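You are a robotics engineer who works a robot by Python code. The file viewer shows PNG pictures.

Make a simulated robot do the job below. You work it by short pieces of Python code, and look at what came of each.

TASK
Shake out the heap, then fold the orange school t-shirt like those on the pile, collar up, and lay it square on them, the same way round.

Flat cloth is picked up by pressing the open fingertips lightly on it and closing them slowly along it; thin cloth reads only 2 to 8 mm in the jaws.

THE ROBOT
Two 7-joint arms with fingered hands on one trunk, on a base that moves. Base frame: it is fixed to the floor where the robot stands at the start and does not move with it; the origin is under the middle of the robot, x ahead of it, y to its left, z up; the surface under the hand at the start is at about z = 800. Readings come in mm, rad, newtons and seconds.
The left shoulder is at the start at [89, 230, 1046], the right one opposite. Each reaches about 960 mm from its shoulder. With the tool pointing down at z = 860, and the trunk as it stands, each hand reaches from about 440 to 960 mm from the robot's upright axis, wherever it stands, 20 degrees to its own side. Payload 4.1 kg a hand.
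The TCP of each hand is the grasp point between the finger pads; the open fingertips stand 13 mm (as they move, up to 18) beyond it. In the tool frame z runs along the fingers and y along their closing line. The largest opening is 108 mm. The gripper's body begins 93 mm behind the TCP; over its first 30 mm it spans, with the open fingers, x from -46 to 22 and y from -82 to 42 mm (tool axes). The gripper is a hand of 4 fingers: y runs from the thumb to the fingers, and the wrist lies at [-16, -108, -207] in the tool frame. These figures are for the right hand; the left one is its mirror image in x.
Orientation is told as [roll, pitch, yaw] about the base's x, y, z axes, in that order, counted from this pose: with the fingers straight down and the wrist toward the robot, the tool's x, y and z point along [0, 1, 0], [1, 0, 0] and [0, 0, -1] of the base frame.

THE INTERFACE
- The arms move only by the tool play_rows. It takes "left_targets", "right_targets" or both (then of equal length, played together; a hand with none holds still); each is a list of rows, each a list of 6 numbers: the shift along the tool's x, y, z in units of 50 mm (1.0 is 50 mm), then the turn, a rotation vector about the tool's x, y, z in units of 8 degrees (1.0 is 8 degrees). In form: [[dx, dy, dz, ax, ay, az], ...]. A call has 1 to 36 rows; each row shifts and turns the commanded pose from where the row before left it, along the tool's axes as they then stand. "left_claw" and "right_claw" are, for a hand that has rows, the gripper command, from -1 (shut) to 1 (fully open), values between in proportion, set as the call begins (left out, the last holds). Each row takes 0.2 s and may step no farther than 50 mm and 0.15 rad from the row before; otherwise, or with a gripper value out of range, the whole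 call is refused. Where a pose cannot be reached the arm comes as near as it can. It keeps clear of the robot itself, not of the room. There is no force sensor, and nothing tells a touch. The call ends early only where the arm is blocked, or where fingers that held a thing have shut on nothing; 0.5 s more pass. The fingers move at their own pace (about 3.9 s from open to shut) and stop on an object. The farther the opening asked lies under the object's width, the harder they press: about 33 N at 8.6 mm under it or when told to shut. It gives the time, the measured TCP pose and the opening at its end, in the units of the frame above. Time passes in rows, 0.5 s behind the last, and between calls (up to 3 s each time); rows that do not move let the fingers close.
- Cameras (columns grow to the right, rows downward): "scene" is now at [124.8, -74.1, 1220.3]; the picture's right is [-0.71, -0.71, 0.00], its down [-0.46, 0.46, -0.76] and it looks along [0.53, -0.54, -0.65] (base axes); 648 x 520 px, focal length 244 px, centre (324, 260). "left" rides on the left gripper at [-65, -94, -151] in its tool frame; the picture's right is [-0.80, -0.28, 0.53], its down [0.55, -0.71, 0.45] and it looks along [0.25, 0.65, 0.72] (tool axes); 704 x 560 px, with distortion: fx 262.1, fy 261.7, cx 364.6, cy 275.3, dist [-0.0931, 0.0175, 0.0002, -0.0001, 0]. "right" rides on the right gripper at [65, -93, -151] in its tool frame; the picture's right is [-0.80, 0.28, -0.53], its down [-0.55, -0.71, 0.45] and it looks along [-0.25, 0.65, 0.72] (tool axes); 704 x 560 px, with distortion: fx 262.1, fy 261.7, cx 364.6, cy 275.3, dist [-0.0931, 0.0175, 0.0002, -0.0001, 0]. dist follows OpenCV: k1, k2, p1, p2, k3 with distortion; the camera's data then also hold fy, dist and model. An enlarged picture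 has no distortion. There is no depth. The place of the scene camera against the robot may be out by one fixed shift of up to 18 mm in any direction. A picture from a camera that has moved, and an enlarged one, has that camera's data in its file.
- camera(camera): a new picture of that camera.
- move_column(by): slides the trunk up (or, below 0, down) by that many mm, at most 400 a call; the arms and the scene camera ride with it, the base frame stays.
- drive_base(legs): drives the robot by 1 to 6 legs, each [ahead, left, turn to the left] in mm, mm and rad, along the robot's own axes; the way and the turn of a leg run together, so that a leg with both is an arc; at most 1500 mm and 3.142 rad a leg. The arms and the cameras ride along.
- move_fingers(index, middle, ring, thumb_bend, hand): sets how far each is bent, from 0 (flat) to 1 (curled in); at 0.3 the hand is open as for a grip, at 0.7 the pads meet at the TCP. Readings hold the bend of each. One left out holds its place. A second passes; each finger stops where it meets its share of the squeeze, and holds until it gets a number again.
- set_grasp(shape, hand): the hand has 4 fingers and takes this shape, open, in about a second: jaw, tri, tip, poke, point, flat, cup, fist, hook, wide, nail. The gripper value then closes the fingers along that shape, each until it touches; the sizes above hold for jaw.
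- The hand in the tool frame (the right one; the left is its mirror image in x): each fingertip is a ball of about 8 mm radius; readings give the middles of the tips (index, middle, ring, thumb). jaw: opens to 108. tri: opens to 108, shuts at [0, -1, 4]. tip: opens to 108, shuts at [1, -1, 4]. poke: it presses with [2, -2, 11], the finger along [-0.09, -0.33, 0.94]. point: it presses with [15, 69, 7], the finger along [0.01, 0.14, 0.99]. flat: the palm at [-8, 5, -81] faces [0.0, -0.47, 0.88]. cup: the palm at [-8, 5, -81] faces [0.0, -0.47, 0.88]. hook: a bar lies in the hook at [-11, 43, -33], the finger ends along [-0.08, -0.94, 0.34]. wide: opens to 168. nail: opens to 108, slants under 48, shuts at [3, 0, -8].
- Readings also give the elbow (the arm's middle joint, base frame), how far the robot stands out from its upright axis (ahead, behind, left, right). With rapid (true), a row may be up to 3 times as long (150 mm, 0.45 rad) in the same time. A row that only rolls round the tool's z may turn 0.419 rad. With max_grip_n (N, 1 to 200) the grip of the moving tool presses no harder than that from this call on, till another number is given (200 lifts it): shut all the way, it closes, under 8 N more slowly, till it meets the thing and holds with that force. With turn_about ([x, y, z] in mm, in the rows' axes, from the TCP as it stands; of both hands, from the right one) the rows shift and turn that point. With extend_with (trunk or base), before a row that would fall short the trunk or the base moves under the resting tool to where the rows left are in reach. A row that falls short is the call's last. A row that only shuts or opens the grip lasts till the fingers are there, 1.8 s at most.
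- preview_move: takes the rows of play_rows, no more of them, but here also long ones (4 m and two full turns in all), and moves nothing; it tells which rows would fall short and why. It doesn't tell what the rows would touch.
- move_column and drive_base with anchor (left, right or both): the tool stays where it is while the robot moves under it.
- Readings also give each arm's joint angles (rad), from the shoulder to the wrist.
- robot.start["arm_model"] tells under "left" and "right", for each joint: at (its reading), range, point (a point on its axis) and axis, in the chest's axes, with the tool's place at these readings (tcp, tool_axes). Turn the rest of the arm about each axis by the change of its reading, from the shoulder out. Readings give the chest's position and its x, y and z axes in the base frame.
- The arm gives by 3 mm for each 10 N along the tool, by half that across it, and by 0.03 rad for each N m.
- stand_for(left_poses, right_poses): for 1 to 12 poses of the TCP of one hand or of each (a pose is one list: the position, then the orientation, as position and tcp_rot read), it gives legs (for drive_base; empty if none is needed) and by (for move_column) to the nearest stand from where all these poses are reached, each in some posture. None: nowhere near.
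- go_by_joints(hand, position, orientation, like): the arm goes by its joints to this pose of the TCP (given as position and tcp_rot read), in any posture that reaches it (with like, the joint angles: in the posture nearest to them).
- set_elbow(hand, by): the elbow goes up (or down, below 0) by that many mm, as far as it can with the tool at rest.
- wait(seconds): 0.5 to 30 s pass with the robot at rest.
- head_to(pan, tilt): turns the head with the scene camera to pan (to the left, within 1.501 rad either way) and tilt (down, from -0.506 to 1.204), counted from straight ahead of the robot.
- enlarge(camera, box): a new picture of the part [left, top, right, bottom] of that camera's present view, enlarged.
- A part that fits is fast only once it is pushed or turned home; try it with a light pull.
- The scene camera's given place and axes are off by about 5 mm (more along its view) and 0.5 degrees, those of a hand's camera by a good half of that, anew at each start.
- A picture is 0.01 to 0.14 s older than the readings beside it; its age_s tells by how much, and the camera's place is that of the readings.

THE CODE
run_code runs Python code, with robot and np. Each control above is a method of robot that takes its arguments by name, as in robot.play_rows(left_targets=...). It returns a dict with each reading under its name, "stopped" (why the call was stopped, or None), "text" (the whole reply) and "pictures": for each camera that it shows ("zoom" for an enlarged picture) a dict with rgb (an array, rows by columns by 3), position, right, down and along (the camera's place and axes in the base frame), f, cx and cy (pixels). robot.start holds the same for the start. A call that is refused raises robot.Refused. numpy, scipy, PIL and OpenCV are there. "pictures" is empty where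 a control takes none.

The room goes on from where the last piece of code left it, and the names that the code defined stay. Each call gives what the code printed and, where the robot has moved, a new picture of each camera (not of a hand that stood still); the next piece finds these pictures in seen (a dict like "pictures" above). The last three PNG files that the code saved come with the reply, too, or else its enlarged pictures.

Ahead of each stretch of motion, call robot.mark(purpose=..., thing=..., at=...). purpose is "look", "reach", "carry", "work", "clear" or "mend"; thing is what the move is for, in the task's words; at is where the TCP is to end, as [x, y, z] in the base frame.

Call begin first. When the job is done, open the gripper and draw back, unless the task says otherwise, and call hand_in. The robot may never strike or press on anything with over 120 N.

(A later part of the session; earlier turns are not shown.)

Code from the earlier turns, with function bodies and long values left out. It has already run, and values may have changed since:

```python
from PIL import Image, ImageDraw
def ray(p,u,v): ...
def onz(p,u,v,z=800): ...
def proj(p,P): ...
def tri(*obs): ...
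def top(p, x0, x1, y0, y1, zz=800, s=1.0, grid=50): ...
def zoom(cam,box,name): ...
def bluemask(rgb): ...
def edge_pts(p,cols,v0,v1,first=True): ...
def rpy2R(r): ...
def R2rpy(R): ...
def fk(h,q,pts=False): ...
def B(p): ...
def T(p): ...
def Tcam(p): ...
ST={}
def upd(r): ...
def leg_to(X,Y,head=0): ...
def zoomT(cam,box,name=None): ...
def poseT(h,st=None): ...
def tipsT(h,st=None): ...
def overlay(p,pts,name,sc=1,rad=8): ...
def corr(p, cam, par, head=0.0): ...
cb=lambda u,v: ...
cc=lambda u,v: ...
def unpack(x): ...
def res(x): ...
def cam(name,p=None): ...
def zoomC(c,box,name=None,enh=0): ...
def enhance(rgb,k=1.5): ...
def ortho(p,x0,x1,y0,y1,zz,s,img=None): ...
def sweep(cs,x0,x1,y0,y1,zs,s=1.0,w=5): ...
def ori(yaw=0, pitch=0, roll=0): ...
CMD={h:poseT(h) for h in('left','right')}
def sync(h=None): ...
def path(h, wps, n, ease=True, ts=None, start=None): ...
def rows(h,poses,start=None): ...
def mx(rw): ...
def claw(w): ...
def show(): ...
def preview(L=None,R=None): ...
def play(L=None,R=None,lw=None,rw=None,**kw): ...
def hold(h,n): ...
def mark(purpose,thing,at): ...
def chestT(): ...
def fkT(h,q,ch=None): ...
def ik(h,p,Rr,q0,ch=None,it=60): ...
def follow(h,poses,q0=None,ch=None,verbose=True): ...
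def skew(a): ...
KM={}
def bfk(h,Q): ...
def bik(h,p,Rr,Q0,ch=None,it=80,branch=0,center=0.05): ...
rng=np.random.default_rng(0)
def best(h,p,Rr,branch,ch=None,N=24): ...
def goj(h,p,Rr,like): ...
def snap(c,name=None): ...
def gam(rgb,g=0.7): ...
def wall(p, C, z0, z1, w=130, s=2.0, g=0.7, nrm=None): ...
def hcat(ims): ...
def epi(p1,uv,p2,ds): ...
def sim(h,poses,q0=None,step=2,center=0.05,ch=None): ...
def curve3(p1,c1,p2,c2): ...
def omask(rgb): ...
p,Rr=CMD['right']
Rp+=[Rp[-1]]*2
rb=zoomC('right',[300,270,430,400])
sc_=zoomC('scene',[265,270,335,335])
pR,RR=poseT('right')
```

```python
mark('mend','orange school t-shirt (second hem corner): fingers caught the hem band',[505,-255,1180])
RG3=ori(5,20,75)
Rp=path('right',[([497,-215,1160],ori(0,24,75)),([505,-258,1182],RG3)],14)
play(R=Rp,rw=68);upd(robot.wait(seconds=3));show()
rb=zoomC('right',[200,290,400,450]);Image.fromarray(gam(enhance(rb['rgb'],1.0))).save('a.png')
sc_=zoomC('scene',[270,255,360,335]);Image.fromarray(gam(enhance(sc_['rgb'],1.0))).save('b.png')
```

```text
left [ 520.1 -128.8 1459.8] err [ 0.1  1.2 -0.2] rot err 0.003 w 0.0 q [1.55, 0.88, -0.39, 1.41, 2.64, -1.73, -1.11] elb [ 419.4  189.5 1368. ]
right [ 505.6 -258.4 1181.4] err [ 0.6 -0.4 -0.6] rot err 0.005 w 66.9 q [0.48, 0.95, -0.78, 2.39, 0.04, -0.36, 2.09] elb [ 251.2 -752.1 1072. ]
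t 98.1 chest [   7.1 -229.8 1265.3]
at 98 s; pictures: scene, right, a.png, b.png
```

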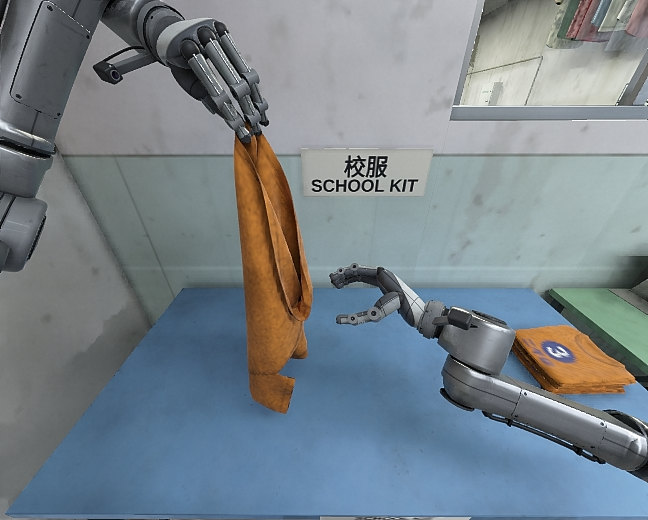

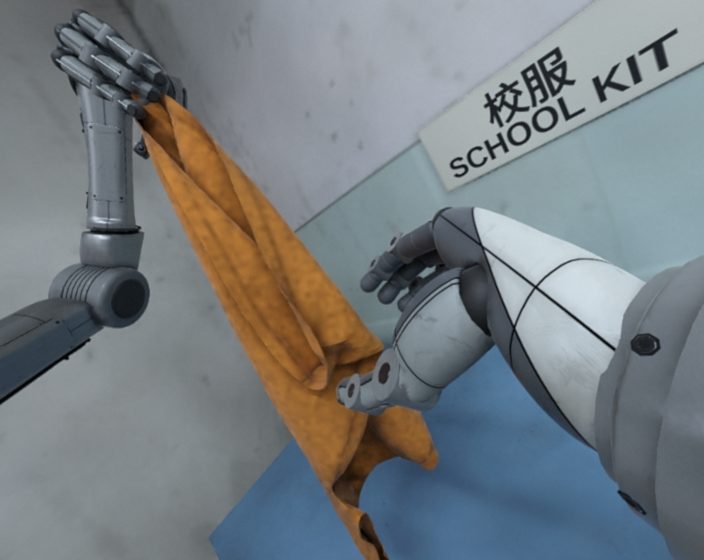

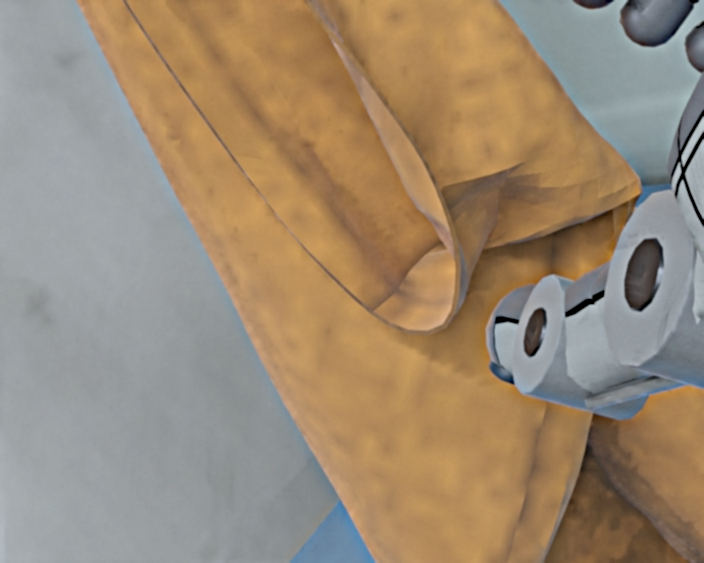

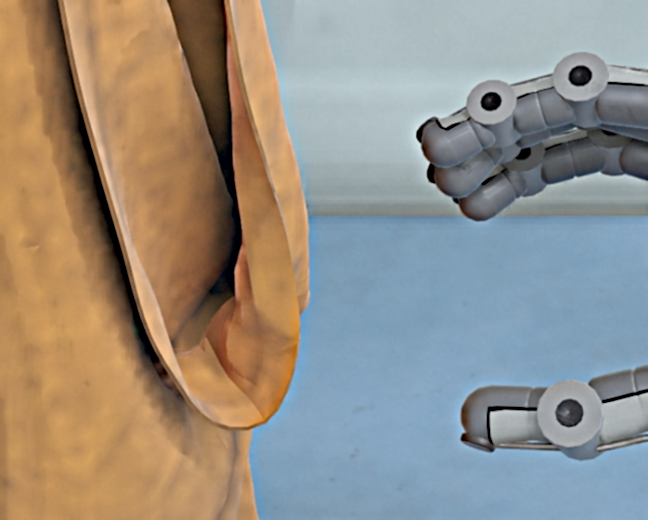

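```python
far=[(228,0),(240,80),(255,140),(275,195),(290,240),(299,300),(298,350),(285,395),(268,420),(250,428)]
near=[(250,428),(225,427),(200,410),(175,375),(150,330),(125,250),(100,160),(62,0)]
for X_,e in curve3(rb,[(345,45),(400,125),(440,190),(457,250),(457,300),(445,324)],sc_,far): print('far',X_,e)
for X_,e in curve3(rb,[(425,331),(400,327),(375,313),(310,252),(250,180)],sc_,near): print('near',X_,e)
print('bulge',tri((rb,640,188),(sc_,309,295)))
sil=[(262,0),(285,110),(305,200),(310,295),(300,315)]
for X_,e in curve3(rb,[(500,0),(560,90),(600,140)],sc_,sil): print('bulge sil',X_,e)
print('inner',tri((rb,375,305),(sc_,177,352)),tri((rb,442,245),(sc_,233,297)))
```

```text
far [505.9, -197.6, 1216.4] 0.1
far [503.3, -203.3, 1192.2] 0.2
far [502.2, -204.8, 1172.7] 0.1
far [497.5, -203.9, 1157.4] 0.2
far [491.8, -199.7, 1145.7] 0.1
far [487.4, -196.0, 1142.1] 0.1
near [487.7, -182.6, 1138.2] 0.1
near [483.5, -181.3, 1144.1] 0.1
near [481.3, -177.9, 1150.4] 0.1
near [480.0, -168.6, 1172.5] 0.0
near [480.3, -162.6, 1197.1] 0.2
bulge (array([ 560.9, -204.4, 1125.1]), [0.2, 0.2])
bulge sil [555.8, -199.8, 1200.3] 0.1
bulge sil [553.4, -204.6, 1167.9] 0.2
bulge sil [556.8, -204.7, 1147.0] 0.1
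inner (array([ 491.2, -169.2, 1154.2]), [7.7, 7.7]) (array([ 510.2, -184. , 1158.4]), [7.9, 7.9])
at 98 s; pictures: none, as the robot has not moved
```

```python
mark('reach','orange school t-shirt (second hem corner)',[586,-185,1160])
Lp=path('left',[([570,-130,1460],ori(-108,22,28))],22)
Rp=path('right',[([585,-268,1178],ori(0,15,75))],22)
play(Lp,Rp,rw=60);upd(robot.wait(seconds=2));show()
rb=zoomC('right',[220,280,420,440]);Image.fromarray(gam(enhance(rb['rgb'],1.0))).save('a.png')
sc_=zoomC('scene',[270,240,360,320]);Image.fromarray(gam(enhance(sc_['rgb'],1.0))).save('b.png')
```

```text
left [ 570.5 -129.7 1459.8] err [ 0.5  0.3 -0.2] rot err 0.006 w 0.0 q [1.52, 1.13, -0.52, 1.76, 2.27, -1.19, -0.71] elb [ 364.8  258.9 1381. ]
right [ 585.5 -268.3 1178. ] err [ 0.5 -0.3  0. ] rot err 0.007 w 59.5 q [0.61, 0.94, -0.8, 2.22, 0.14, -0.36, 2.15] elb [ 286.4 -742.9 1093. ]
t 106.0 chest [   7.1 -229.6 1265.9]
at 106 s; pictures: scene, right, left, a.png, b.png
```

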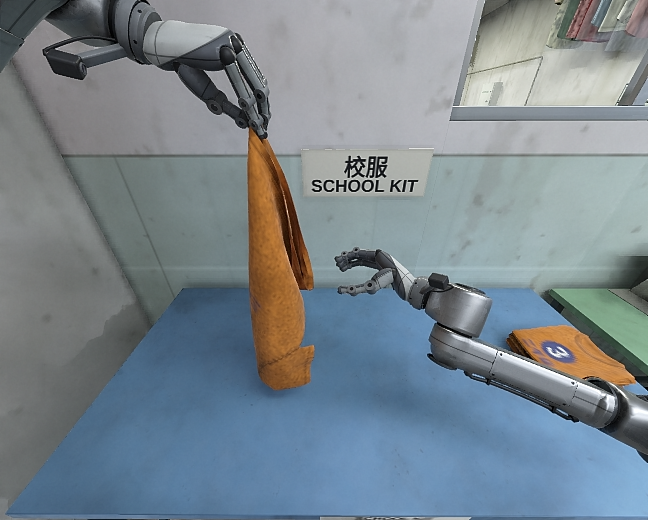

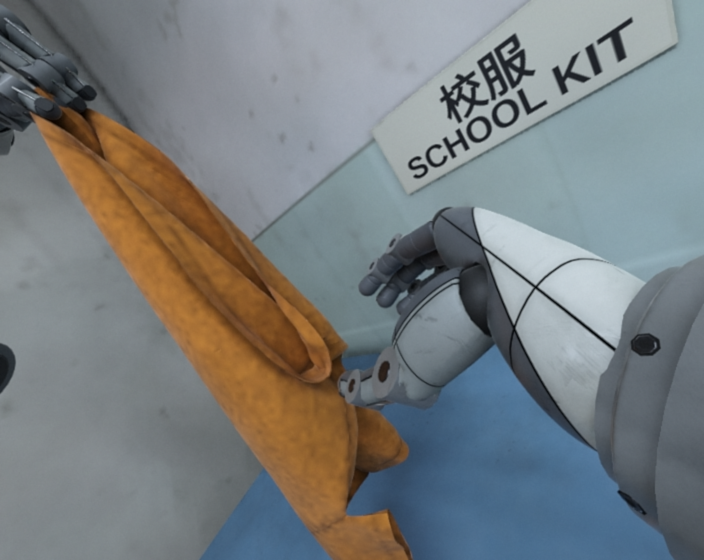

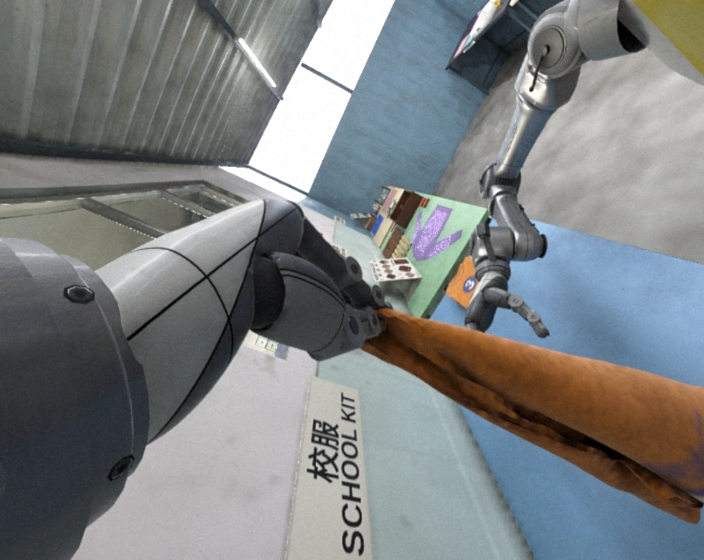

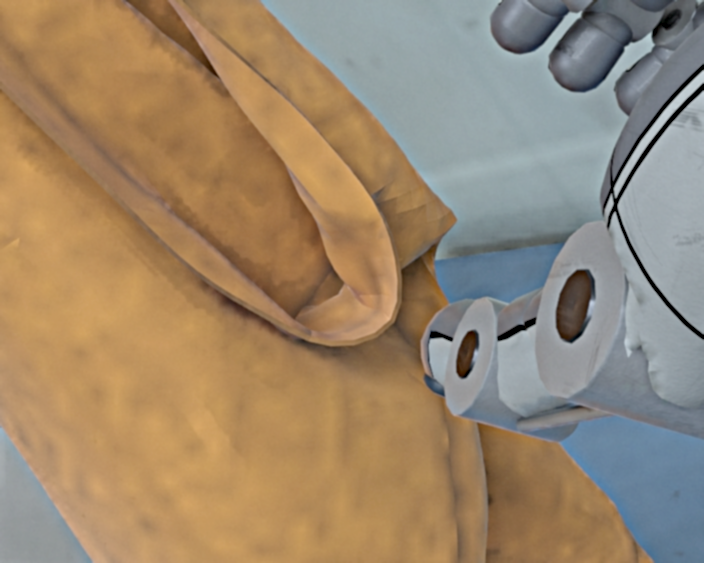

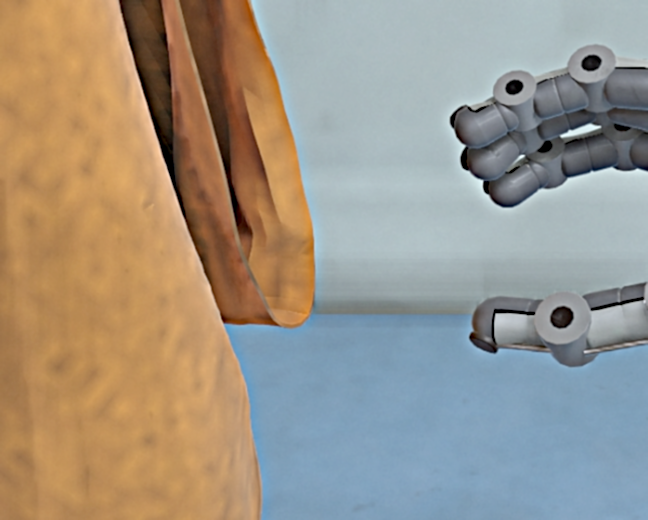

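```python
far=[(250,0),(283,100),(305,190),(314,235),(315,280),(310,313),(292,328)]
near=[(292,328),(275,322),(255,285),(238,240),(225,170),(205,90),(178,0)]
for X_,e in curve3(rb,[(240,60),(310,125),(375,200),(397,265),(392,322)],sc_,far): print('far',X_,e)
for X_,e in curve3(rb,[(360,342),(325,343),(290,318),(225,262),(160,198)],sc_,near): print('near',X_,e)
print('nearfold',tri((rb,280,330),(sc_,226,322)))
print('inner',tri((rb,330,262),(sc_,250,258)),tri((rb,290,170),(sc_,244,90)))
Hm,Sc=None,None
```

```text
far [596.9, -196.6, 1219.8] 0.1
far [599.3, -200.5, 1195.0] 0.2
far [598.1, -205.0, 1168.1] 0.1
far [590.7, -205.7, 1151.3] 0.2
far [581.6, -201.7, 1140.6] 0.0
near [573.0, -198.3, 1143.3] 0.2
near [566.6, -196.0, 1150.1] 0.0
near [566.4, -190.2, 1159.4] 0.1
near [565.9, -183.8, 1180.8] 0.2
near [564.7, -181.0, 1203.7] 0.2
nearfold (array([ 567.7, -176.7, 1152.4]), [1.5, 1.5])
inner (array([ 589.4, -183.6, 1159. ]), [1.6, 1.6]) (array([ 606.3, -181.7, 1198.5]), [16.7, 16.7])
at 106 s; pictures: none, as the robot has not moved
```

```python
G3=np.array([584,-193,1158.]);RG3=ori(0,15,78)
Rp=path('right',[(G3+[0,-45,3],RG3),(G3,RG3)],8,ts=[0,3,8])
play(R=Rp,rw=52);show()
rb=zoomC('right',[300,270,430,400]);Image.fromarray(gam(enhance(rb['rgb'],1.0))).save('a.png')
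sc_=zoomC('scene',[275,245,345,310]);overlay(sc_,tipsT('right'),'b.png')
```

```text
left [ 570.2 -129.4 1459.9] err [ 0.2  0.6 -0.1] rot err 0.005 w 0.0 q [1.53, 1.13, -0.52, 1.76, 2.27, -1.19, -0.71] elb [ 364.8  258.9 1380. ]
right [ 584.3 -193.1 1157.9] err [ 0.3 -0.1 -0.1] rot err 0.006 w 50.7 q [0.62, 0.7, -0.86, 2.15, 0.03, -0.45, 2.13] elb [ 311.6 -673.  1037. ]
t 108.5 chest [   7.1 -229.3 1264.9]
at 109 s; pictures: scene, right, a.png, b.png
```

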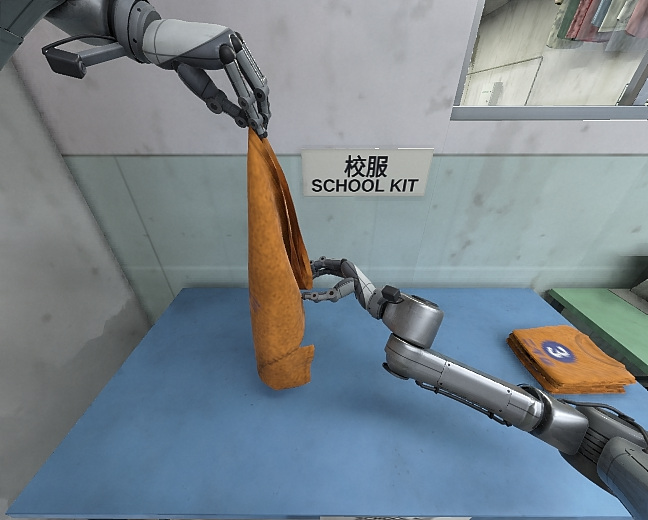

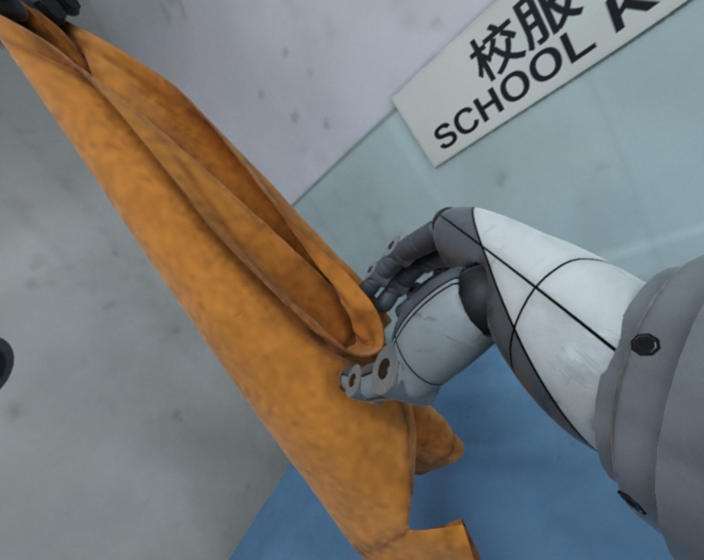

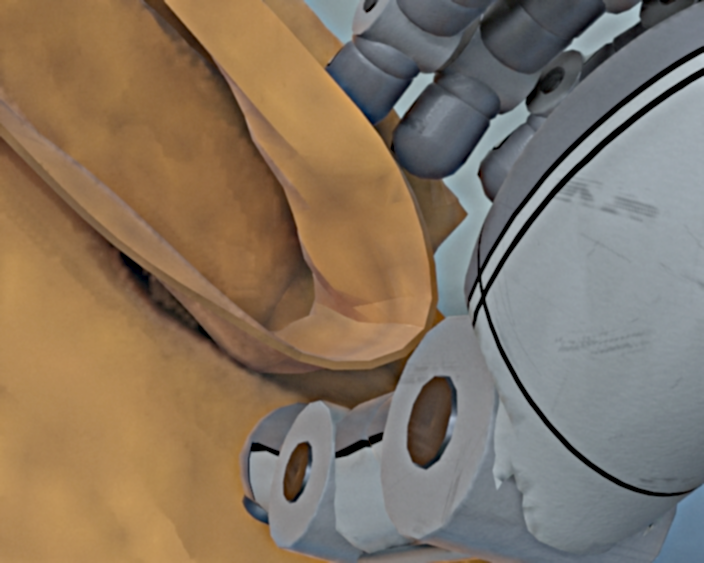

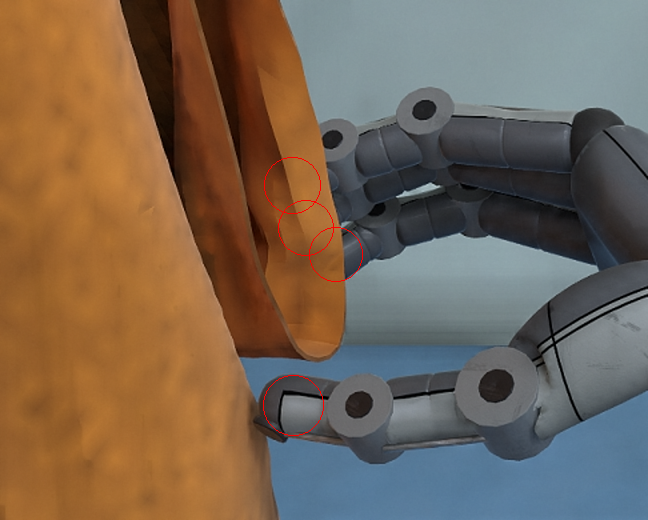

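```python
p,Rr=CMD['right']
Rp=path('right',[(p+[0,7,3],Rr)],5,ease=False);Rp+=[Rp[-1]]*5
play(R=Rp,rw=0);show();print(ST['right_fingertips'],ST['right_bend'])
rb=zoomC('right',[300,270,430,400]);Image.fromarray(gam(enhance(rb['rgb'],1.0))).save('a.png')
sc_=zoomC('scene',[275,245,345,310]);overlay(sc_,tipsT('right'),'b.png')
```

```text
left [ 570.6 -129.2 1459.7] err [ 0.6  0.8 -0.3] rot err 0.005 w 0.0 q [1.53, 1.13, -0.52, 1.76, 2.27, -1.19, -0.71] elb [ 364.8  258.9 1380. ]
right [ 584.4 -185.8 1161.1] err [0.4 0.2 0.1] rot err 0.005 w 0.0 q [0.63, 0.69, -0.86, 2.15, 0.03, -0.47, 2.13] elb [ 316.6 -666.6 1036. ]
t 111.3 chest [   7.2 -229.1 1264.9]
[[8.7, 3.4, 5.2], [-10.1, 1.6, 5.2], [-26.7, -0.2, 1.0], [0.8, -10.7, 4.3]] [0.7, 0.71, 0.72, 0.7]
at 112 s; pictures: scene, right, a.png, b.png
```

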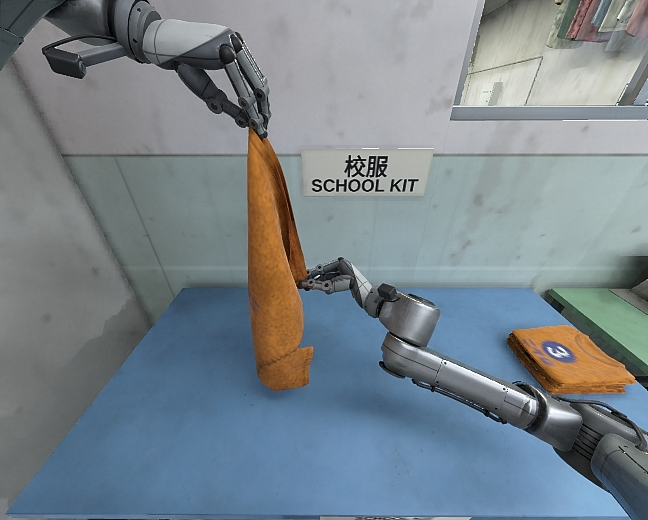

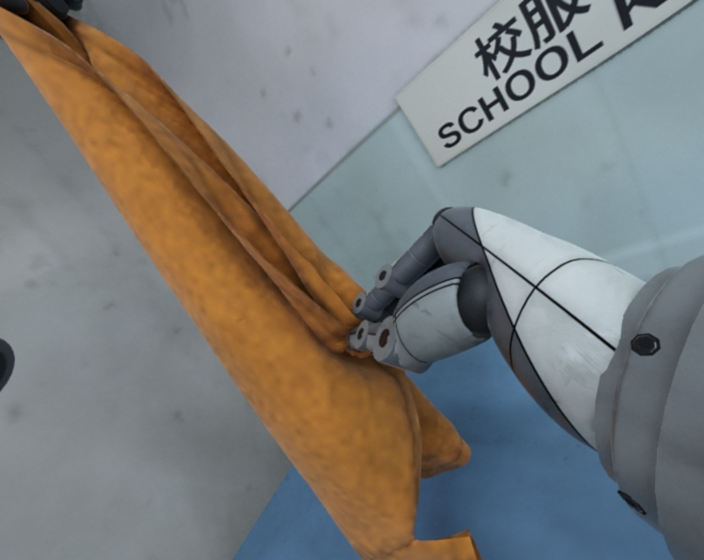

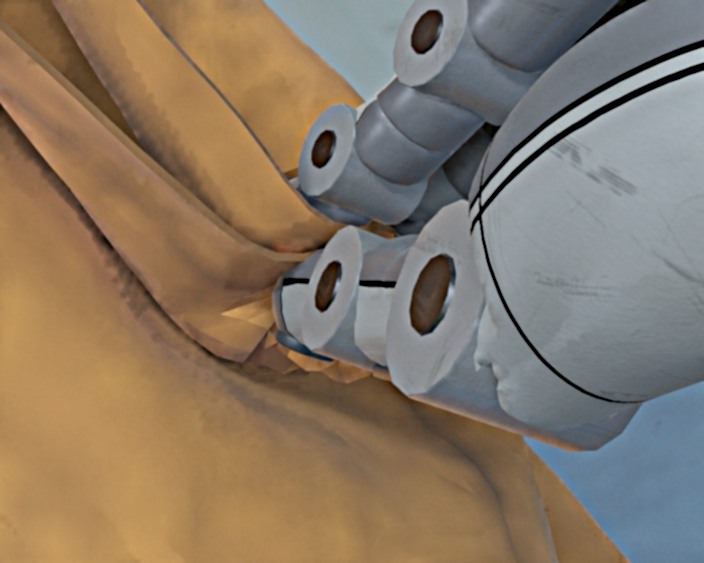

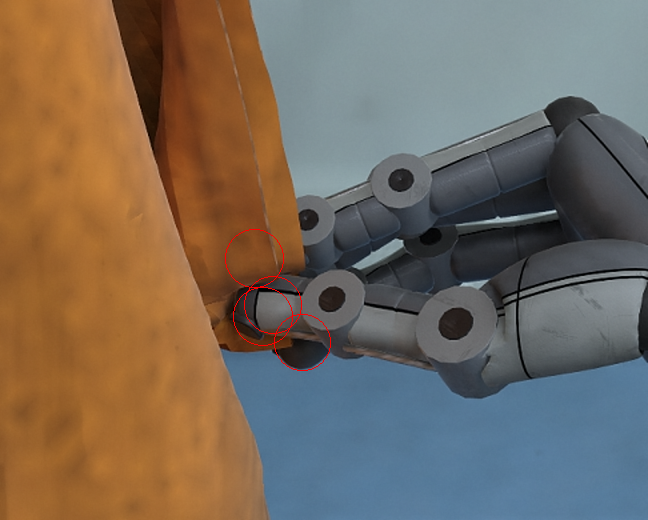

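```python
mark('work','orange school t-shirt: spread it by the hem corners',[600,-377,1370])
pl,Rl=CMD['left'];pr_,Rr=CMD['right']
n=22
pL=path('left',[([600,-82,1370],ori(0,22,-12))],n);pR=path('right',[([600,-377,1370],ori(0,22,12))],n)
Lp=[];Rp=[]
for (a,A),(b,Bm),u in zip(pL,pR,np.linspace(1/n,1,n)):
    c=(a+b)/2;d=a-b;L_=np.linalg.norm(d);want=max(L_,275)
    Lp.append((c+d/L_*want/2,A));Rp.append((c-d/L_*want/2,Bm))
print([int(np.linalg.norm(a[0]-b[0])) for a,b in zip(Lp,Rp)])
preview(Lp,Rp);sim('left',Lp,step=11);sim('right',Rp,step=11)
play(Lp,Rp);show();print(ST['left_fingertips'],ST['right_fingertips'])
sa=zoomC('scene',[170,110,480,400]);Image.fromarray(gam(enhance(sa['rgb'],1.0))).save('a.png')
```

```text
[301, 294, 283, 275, 274, 274, 274, 274, 274, 274, 275, 275, 274, 275, 274, 275, 274, 274, 275, 285, 292, 295]
L (7.4, 0.088) R (16.4, 0.059) every row is in reach
left fingertips at the last pose, as now bent (base frame): [[526.0, -319.0, 1369.0], [530.0, -298.0, 1364.0], [536.0, -282.0, 1363.0], [523.0, -308.0, 1370.0]]
right fingertips at the last pose, as now bent (base frame): [[418.0, -570.0, 1369.0], [411.0, -587.0, 1364.0], [403.0, -603.0, 1364.0], [407.0, -574.0, 1365.0]]
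10 [ 584.  -89. 1429.] [1.38, 1.31, -0.56, 2.17, 1.54, -0.97, 0.44] [0.] [0.35] [ 315.  313. 1358.]
21 [ 600.  -82. 1370.] [1.56, 1.25, -0.9, 2.32, 1.07, -1.43, 1.51] [0.] [0.19] [ 340.  284. 1388.]
10 [ 593. -298. 1251.] [1.0, 1.13, -0.81, 2.41, 0.6, -0.96, 1.86] [0.] [0.1] [ 336. -757. 1231.]
21 [ 600. -377. 1370.] [1.58, 1.29, -0.94, 2.33, 1.08, -1.39, 1.52] [0.] [0.18] [ 329. -744. 1398.]
left [ 600.6  -81.7 1369. ] err [ 0.6  0.3 -1. ] rot err 0.006 w 0.0 q [1.62, 1.29, -0.98, 2.33, 1.09, -1.38, 1.54] elb [ 322.9  287.  1406. ]
right [ 601.  -377.3 1370.4] err [ 1.  -0.3  0.4] rot err 0.005 w 0.0 q [1.69, 1.32, -1.07, 2.33, 1.09, -1.33, 1.56] elb [ 314.3 -747.6 1420. ]
t 118.2 chest [   7.  -229.5 1264.8]
[[-12.1, 7.3, 5.6], [10.5, -0.4, 4.2], [26.9, -0.6, 0.7], [-2.8, 1.4, 1.2]] [[9.1, 4.2, 4.6], [-10.7, 0.4, 5.5], [-26.7, -0.2, 1.0], [2.2, -5.2, 2.8]]
at 119 s; pictures: scene, right, left, a.png
```

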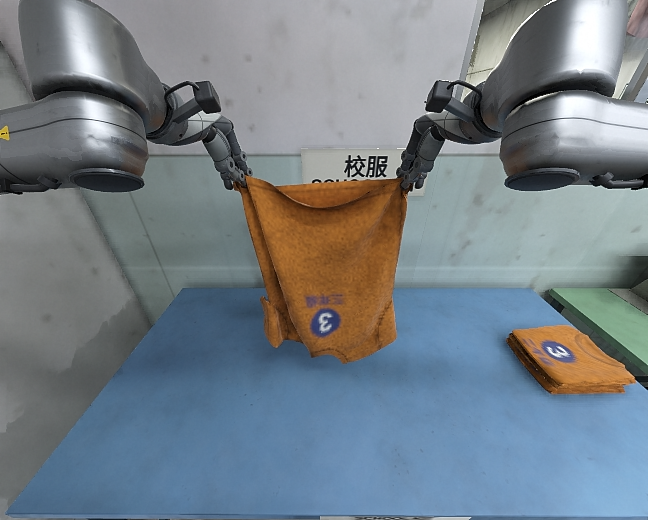

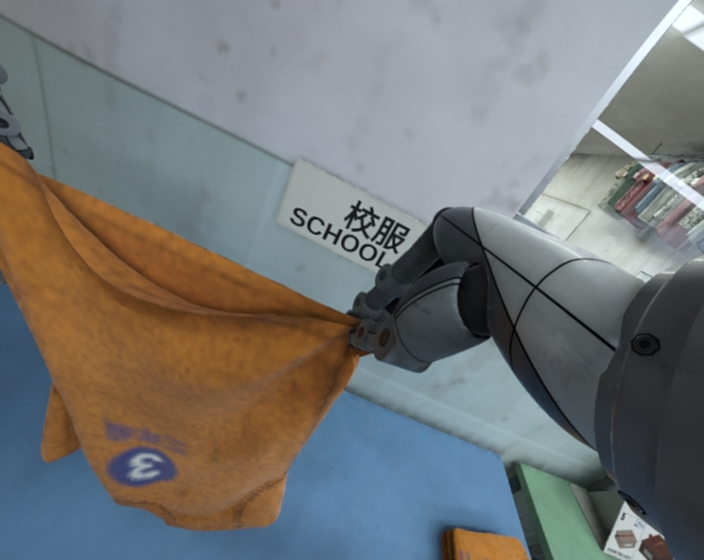

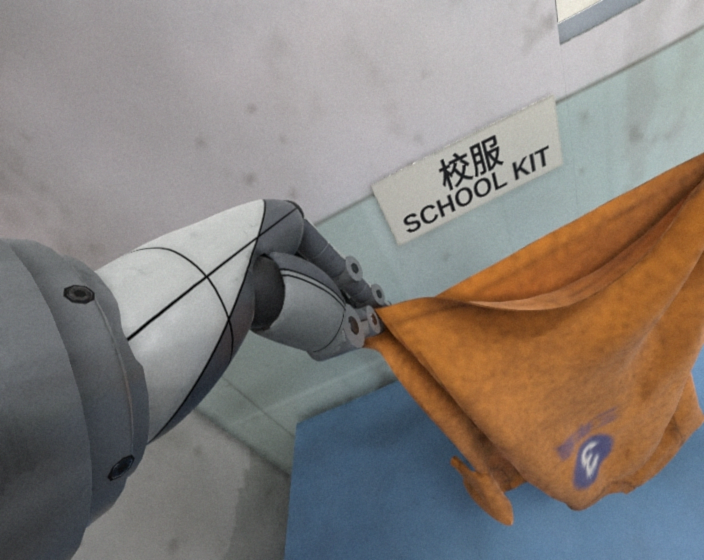

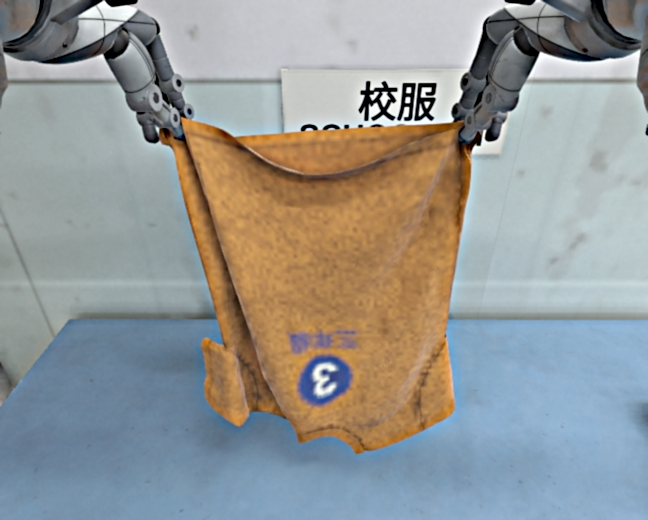

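```python
la=zoomC('left',[320,270,480,400],'a.png',1)
ra=zoomC('right',[260,270,420,400],'b.png',1)
sa=zoomC('scene',[215,150,425,260],'c.png',1)
```

```text
at 124 s; pictures: a.png, b.png, c.png
```

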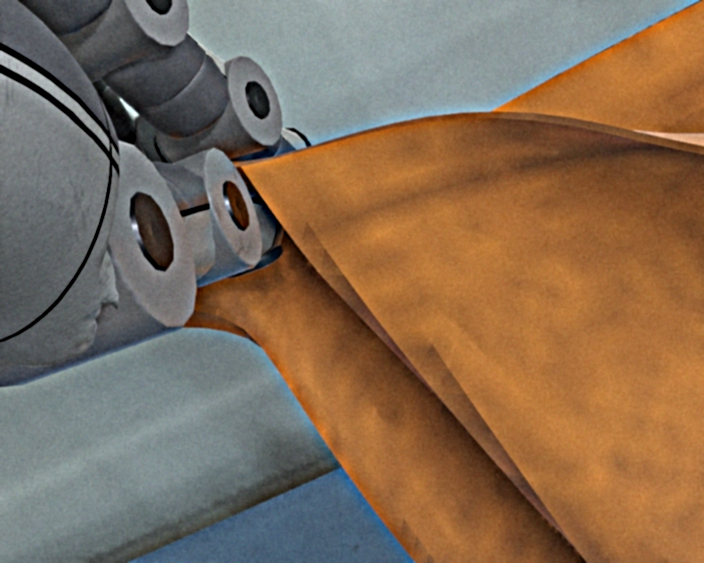

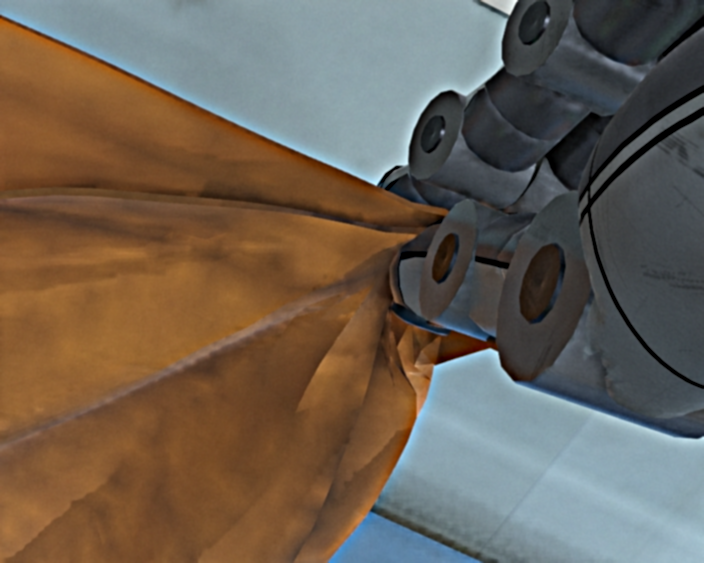

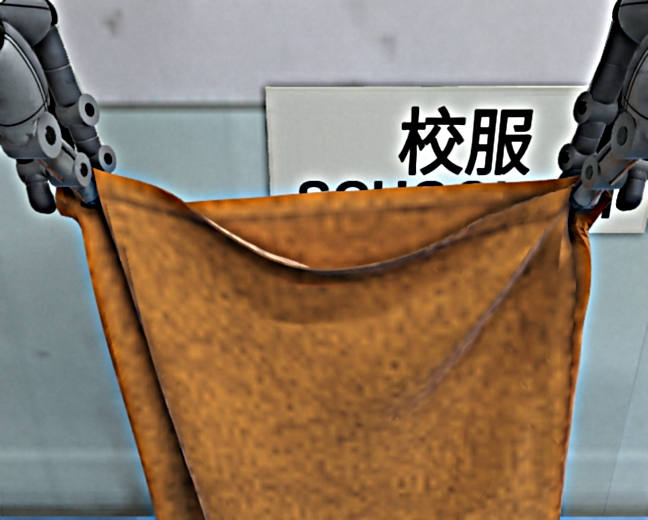

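```python
mark('work','orange school t-shirt: shake it out',[600,-377,1370])
def both(offs,oris=None):
    pl,Rl=CMD['left'];pr_,Rr=CMD['right']
    return [(pl+o,Rl) for o in offs],[(pr_+o,Rr) for o in offs]
up=np.array([55,0,55.]);dn=np.array([-20,0,-55.]);z0=np.zeros(3)
offs=[up,up,dn,dn,up,up,dn,dn,up,up,dn,dn,z0,z0]+[z0]*4
Lp,Rp=both(offs);preview(Lp,Rp)
play(Lp,Rp,rapid=True);show();print(ST['left_fingertips'],ST['right_fingertips'])
sa=zoomC('scene',[170,110,480,400]);Image.fromarray(gam(enhance(sa['rgb'],1.0))).save('a.png')
```

```text
L (133.1, 0.0) R (133.1, 0.0) every row is in reach
left fingertips at the last pose, as now bent (base frame): [[526.0, -320.0, 1369.0], [529.0, -298.0, 1364.0], [536.0, -282.0, 1363.0], [523.0, -308.0, 1370.0]]
right fingertips at the last pose, as now bent (base frame): [[420.0, -570.0, 1370.0], [411.0, -587.0, 1364.0], [403.0, -603.0, 1364.0], [409.0, -574.0, 1367.0]]
left [ 600.3  -81.7 1369.9] err [ 0.3  0.3 -0.1] rot err 0.005 w 0.0 q [1.63, 1.29, -0.99, 2.33, 1.09, -1.37, 1.54] elb [ 322.9  287.  1408. ]
right [ 601.1 -377.6 1370.2] err [ 1.1 -0.6  0.2] rot err 0.005 w 0.0 q [1.69, 1.33, -1.08, 2.34, 1.08, -1.32, 1.56] elb [ 312.5 -748.4 1422. ]
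t 128.3 chest [   6.9 -229.7 1265.7]
[[-12.1, 7.3, 5.6], [10.5, -0.4, 4.2], [26.9, -0.6, 0.7], [-2.8, 1.4, 1.2]] [[9.7, 5.4, 5.2], [-10.1, 2.1, 6.4], [-26.7, -0.2, 1.0], [1.3, -2.1, 2.6]]
at 129 s; pictures: scene, a.png
```

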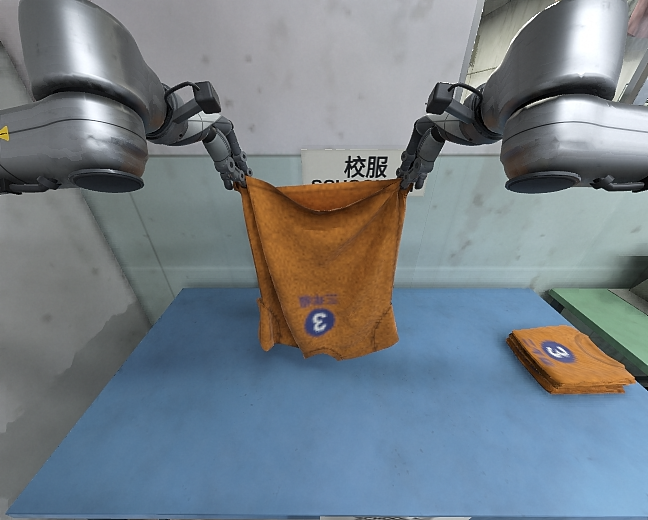

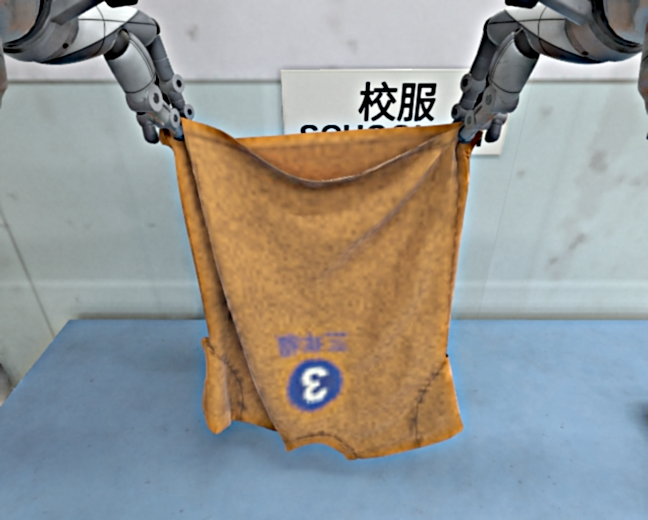

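```python
def best2(h,p,Rr,ch=None,N=14):
    lim=KM[h]['lim']
    Q0=np.array([0.9,0.7,-0.9,1.6,0.8,-1.1,0.3])+rng.normal(0,1,(N,7))*[.35,.3,.4,.3,.9,.3,1.0]
    Q,e,m,Pp=bik(h,p,Rr,Q0,ch,branch=-1,it=50)
    ok=(e<2)&(Pp[:,3,2]>900)&(Q[:,4]>-1.5)
    if not ok.any(): return None,-1
    i=np.argmax(np.where(ok,m,-1));return Q[i],m[i]
c,Cc=chestT()
tests={'lay360':((360,-378,820),ori(15,10,10)),'lay400':((400,-378,820),ori(15,10,10)),'lay440':((440,-378,820),ori(15,10,10)),
'near own':((380,-400,815),ori(90)),'near cross':((380,-60,815),ori(90)),'far own':((780,-480,815),ori(90)),'far own end':((780,-170,830),ori(90)),'far70':((780,-170,830),ori(70)),
'pick180':((590,-295,815),ori(180)),'pick160':((590,-295,815),ori(160)),'hem':((380,-295,815),ori(20,0,10))}
for dz,dx in[(0,0),(-100,0),(0,60),(-100,60)]:
    ch=(c+[dx,0,dz],Cc);print(dz,dx,{k:round(float(best2('right',*v,ch)[1]),2) for k,v in tests.items()})
```

```text
0 0 {'lay360': 0.16, 'lay400': 0.21, 'lay440': 0.27, 'near own': 0.21, 'near cross': 0.58, 'far own': -1.0, 'far own end': -1.0, 'far70': -1.0, 'pick180': 0.41, 'pick160': 0.53, 'hem': 0.18}
-100 0 {'lay360': -1.0, 'lay400': 0.0, 'lay440': 0.01, 'near own': 0.12, 'near cross': 0.47, 'far own': 0.43, 'far own end': -1.0, 'far70': 0.71, 'pick180': 0.39, 'pick160': 0.49, 'hem': -1.0}
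0 60 {'lay360': 0.11, 'lay400': 0.13, 'lay440': 0.18, 'near own': 0.22, 'near cross': 0.48, 'far own': 0.84, 'far own end': 0.63, 'far70': 0.76, 'pick180': 0.5, 'pick160': 0.62, 'hem': 0.11}
-100 60 {'lay360': -1.0, 'lay400': -1.0, 'lay440': -1.0, 'near own': 0.0, 'near cross': 0.28, 'far own': 0.77, 'far own end': 0.79, 'far70': 0.88, 'pick180': 0.48, 'pick160': 0.56, 'hem': -1.0}
at 129 s; pictures: none, as the robot has not moved
```

```python
mark('work','orange school t-shirt: lay it flat, face down',[385,-380,825])
Lp=path('left',[([840,-28,1290],ori(-35,22,-8))],18);Rp=path('right',[([840,-330,1290],ori(5,22,8))],18)
preview(Lp,Rp)
play(Lp,Rp);show();print(ST['left_fingertips'],ST['right_fingertips'])
sa=zoomC('scene',[220,170,400,330]);Image.fromarray(gam(enhance(sa['rgb'],1.0))).save('a.png')
```

```text
L (16.7, 0.038) R (16.6, 0.006) every row is in reach
left fingertips at the last pose, as now bent (base frame): [[760.0, -360.0, 1288.0], [775.0, -343.0, 1285.0], [789.0, -334.0, 1285.0], [764.0, -349.0, 1289.0]]
right fingertips at the last pose, as now bent (base frame): [[660.0, -617.0, 1289.0], [652.0, -636.0, 1286.0], [645.0, -652.0, 1286.0], [649.0, -623.0, 1288.0]]
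left [ 840.5  -26.9 1289.5] err [ 0.5  1.1 -0.5] rot err 0.003 w 0.0 q [1.48, 0.99, -0.97, 1.31, 1.72, -0.86, 0.04] elb [ 404.7  222.4 1340. ]
right [ 840.8 -329.3 1290.6] err [0.8 0.7 0.6] rot err 0.003 w 0.0 q [1.61, 0.88, -1.27, 1.57, 0.91, -0.98, 1.22] elb [ 430.7 -631.4 1364. ]
t 134.5 chest [   9.  -229.  1264.7]
[[-11.6, 7.9, 5.7], [9.5, 0.1, 5.2], [26.9, -0.6, 0.7], [-2.5, 1.7, 1.3]] [[9.7, 5.4, 5.2], [-10.1, 2.1, 6.4], [-26.7, -0.2, 1.0], [1.3, -2.1, 2.6]]
at 135 s; pictures: scene, right, left, a.png
```

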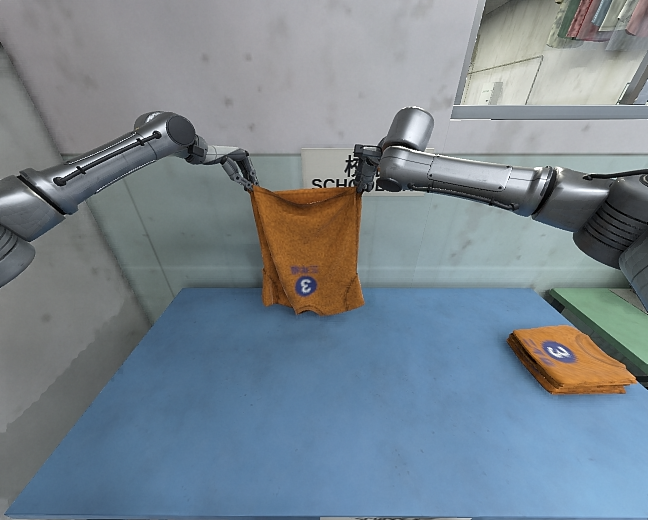

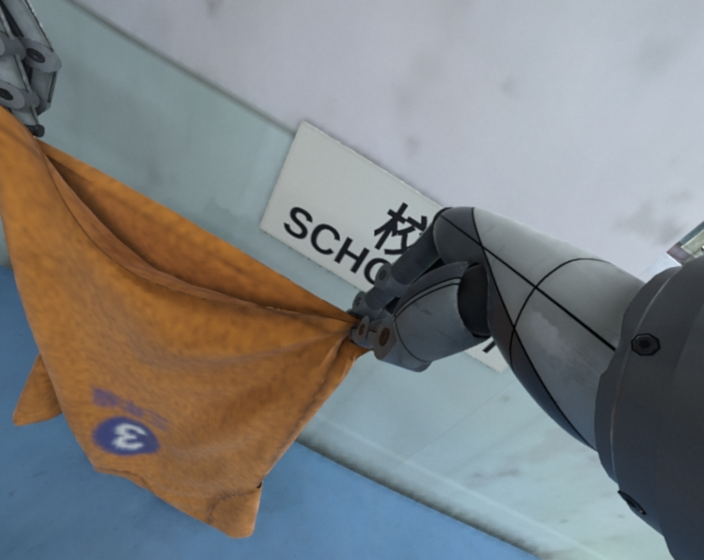

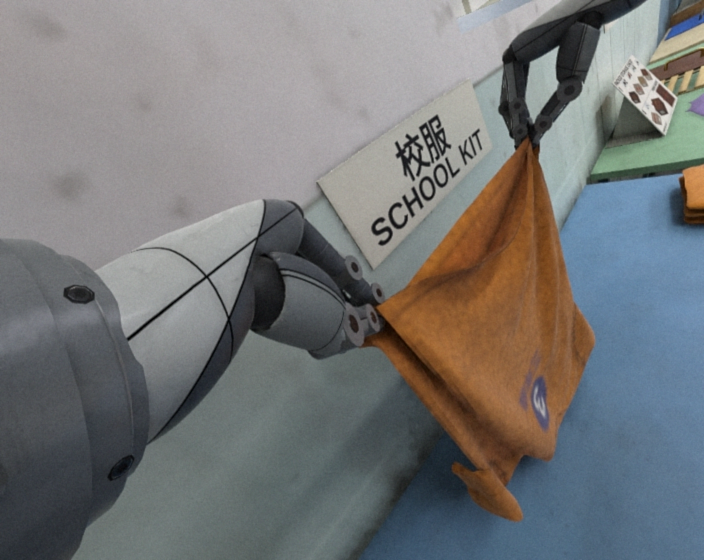

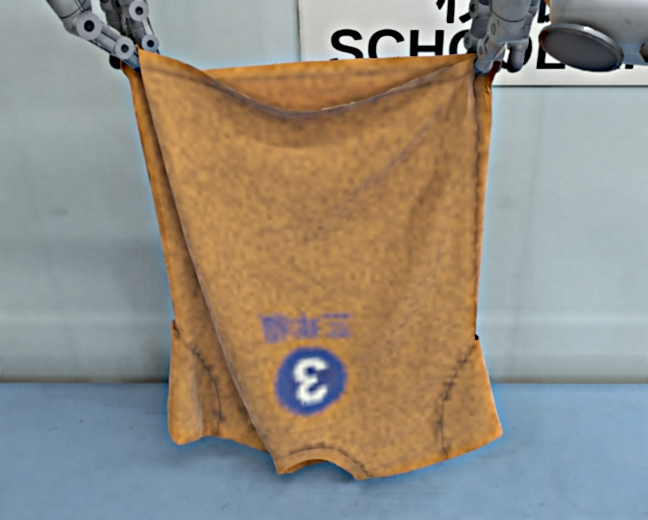

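```python
upd(robot.wait(seconds=1.5))
sa=zoomC('scene',[245,245,385,335],'a.png',1)
la=zoomC('left',[430,290,630,540],'b.png',1)
ra=zoomC('right',[0,330,290,560],'c.png',1)
```

```text
at 140 s; pictures: scene, a.png, b.png, c.png
```

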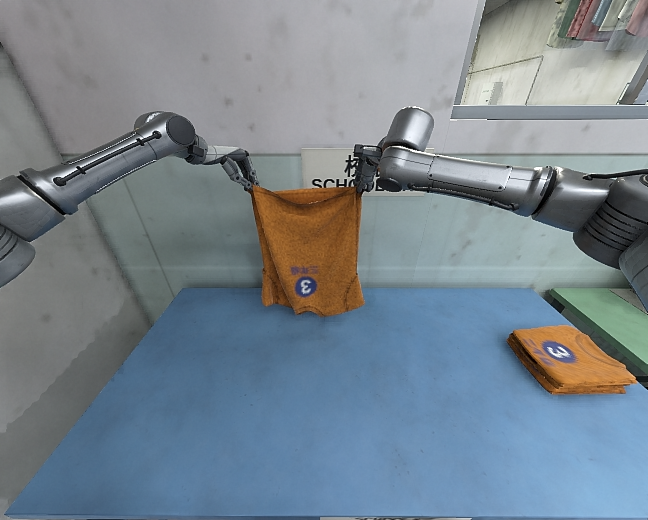

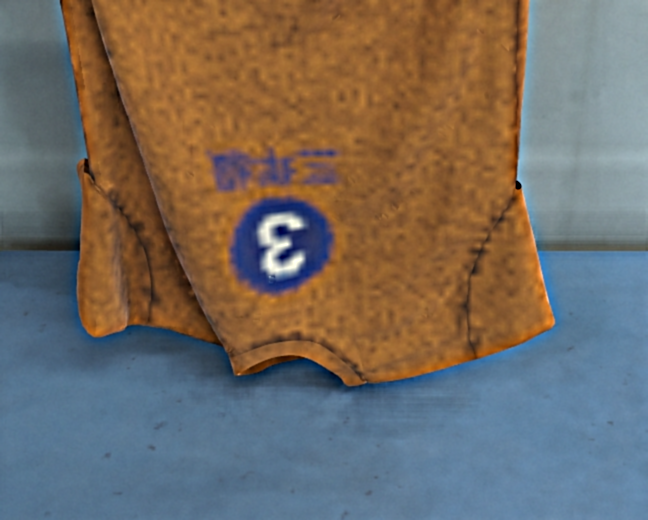

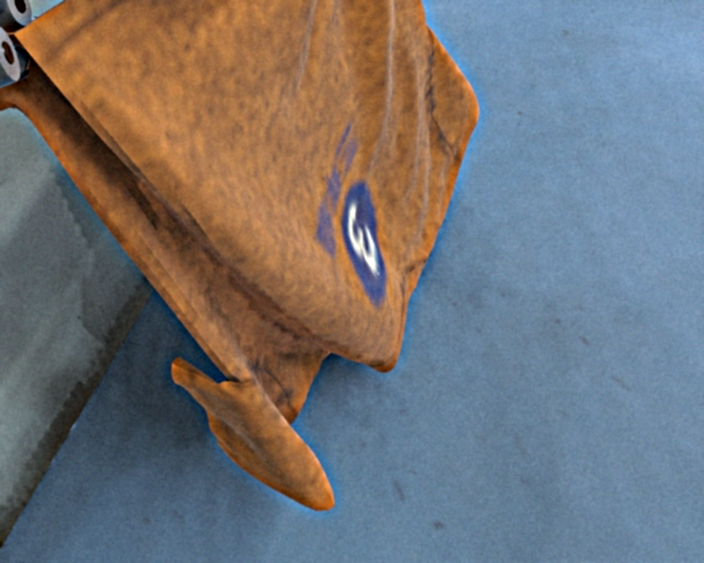

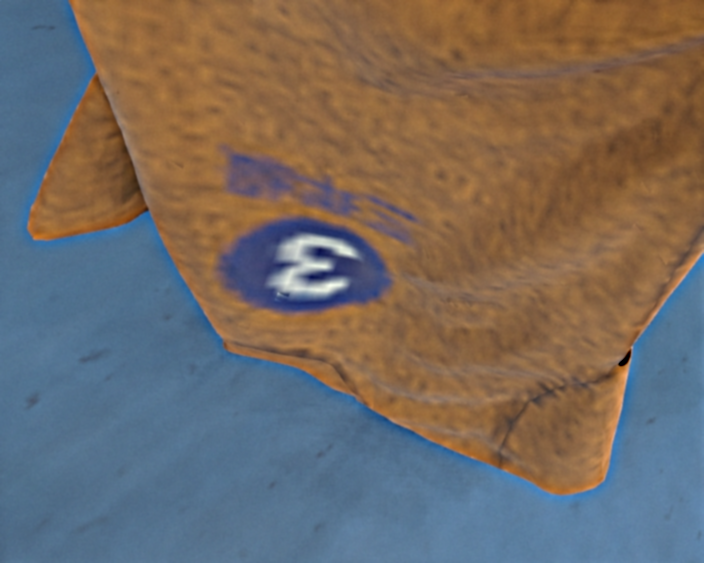

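```python
print('Lcollar',tri((sa,237,375),(la,390,371),(ra,226,349)))
print('Rcollar',tri((sa,365,384),(ra,365,402)))
print('Lsleeve tip',tri((sa,92,336),(la,332,508),(ra,32,238)))
print('Lsleeve under',tri((sa,80,162),(la,176,362)))
print('Lshoulder',tri((sa,150,325),(la,310,390)),tri((sa,128,326),(la,291,423)))
print('Rshoulder',tri((sa,473,358),(ra,500,466)))
print('Rsleeve tip',tri((sa,554,323),(ra,604,482),(la,478,110)))
print('Rarmpit',tri((sa,517,187),(ra,625,358),(la,428,27)))
print('Larmpit',tri((sa,90,175),(la,238,382)))
print('3',tri((sa,282,245),(ra,308,265),(la,364,243)))
```

```text
Lcollar (array([ 809.2, -128.7,  833.3]), [2.7, 0.5, 2.5])
Rcollar (array([ 816.9, -223.9,  818. ]), [4.6, 4.6])
Lsleeve tip (array([803.4, -19.1, 881.5]), [1.4, 1.4, 1.6])
Lsleeve under (array([ 870.2,  -13.4, 1000.6]), [3.4, 3.4])
Lshoulder (array([832.9, -65.6, 873.1]), [9.9, 9.9]) (array([840.4, -42.7, 862.4]), [6.4, 6.4])
Rshoulder (array([ 812.1, -316.2,  849.4]), [2.0, 2.0])
Rsleeve tip (array([ 814.8, -375.7,  876.3]), [5.7, 6.6, 11.3])
Rarmpit (array([ 828.6, -341.9, 1004.9]), [2.0, 4.5, 3.9])
Larmpit (array([ 831.6,  -28.2, 1013.8]), [0.6, 0.6])
3 (array([ 821.6, -165.9,  956.7]), [0.5, 1.8, 1.4])
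at 140 s; pictures: none, as the robot has not moved
```

```python
wl=[([835,-28,1248],ori(-30,22,-8)),([735,-62,1150],ori(-28,22,-8)),([600,-80,1015],ori(-25,20,-8)),([470,-80,893],ori(-22,16,-8)),([378,-80,826],ori(-20,12,-8))]
wr=[([835,-330,1248],ori(6,22,8)),([735,-364,1150],ori(8,22,8)),([600,-382,1015],ori(10,20,8)),([470,-382,893],ori(13,16,8)),([378,-382,826],ori(15,12,8))]
ts=[0,1.2,4.5,8.5,12.3,15]
Lp=path('left',wl,28,ts=ts);Rp=path('right',wr,28,ts=ts)
preview(Lp,Rp)
play(Lp,Rp);upd(robot.head_to(pan=0,tilt=0.95));show();print(ST['left_fingertips'],ST['right_fingertips'])
```

```text
L (29.1, 0.041) R (29.1, 0.017) every row is in reach
left fingertips at the last pose, as now bent (base frame): [[318.0, -235.0, 823.0], [326.0, -213.0, 820.0], [338.0, -200.0, 821.0], [319.0, -223.0, 826.0]]
right fingertips at the last pose, as now bent (base frame): [[211.0, -489.0, 824.0], [207.0, -508.0, 819.0], [202.0, -525.0, 821.0], [202.0, -496.0, 824.0]]
left [378.7 -81.1 825.6] err [ 0.7 -1.1 -0.4] rot err 0.002 w 0.0 q [0.05, 0.98, -1.15, 2.35, -0.36, -0.9, 1.28] elb [ 102.2  310.5 1029. ]
right [ 379.5 -383.4  826.2] err [ 1.5 -1.4  0.2] rot err 0.006 w 0.0 q [0.4, 1.09, -1.58, 2.34, -0.53, -1.06, 1.74] elb [ 194.6 -785.2 1083. ]
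t 147.7 chest [   4.4 -229.6 1265.6]
[[-12.1, 8.5, 6.5], [10.0, 0.4, 4.1], [26.9, -0.6, 0.7], [-2.7, 3.7, 0.6]] [[9.7, 5.4, 5.2], [-10.4, 2.9, 5.6], [-26.7, -0.2, 1.0], [2.3, -2.0, 1.5]]
at 148 s; pictures: scene, right, left
```

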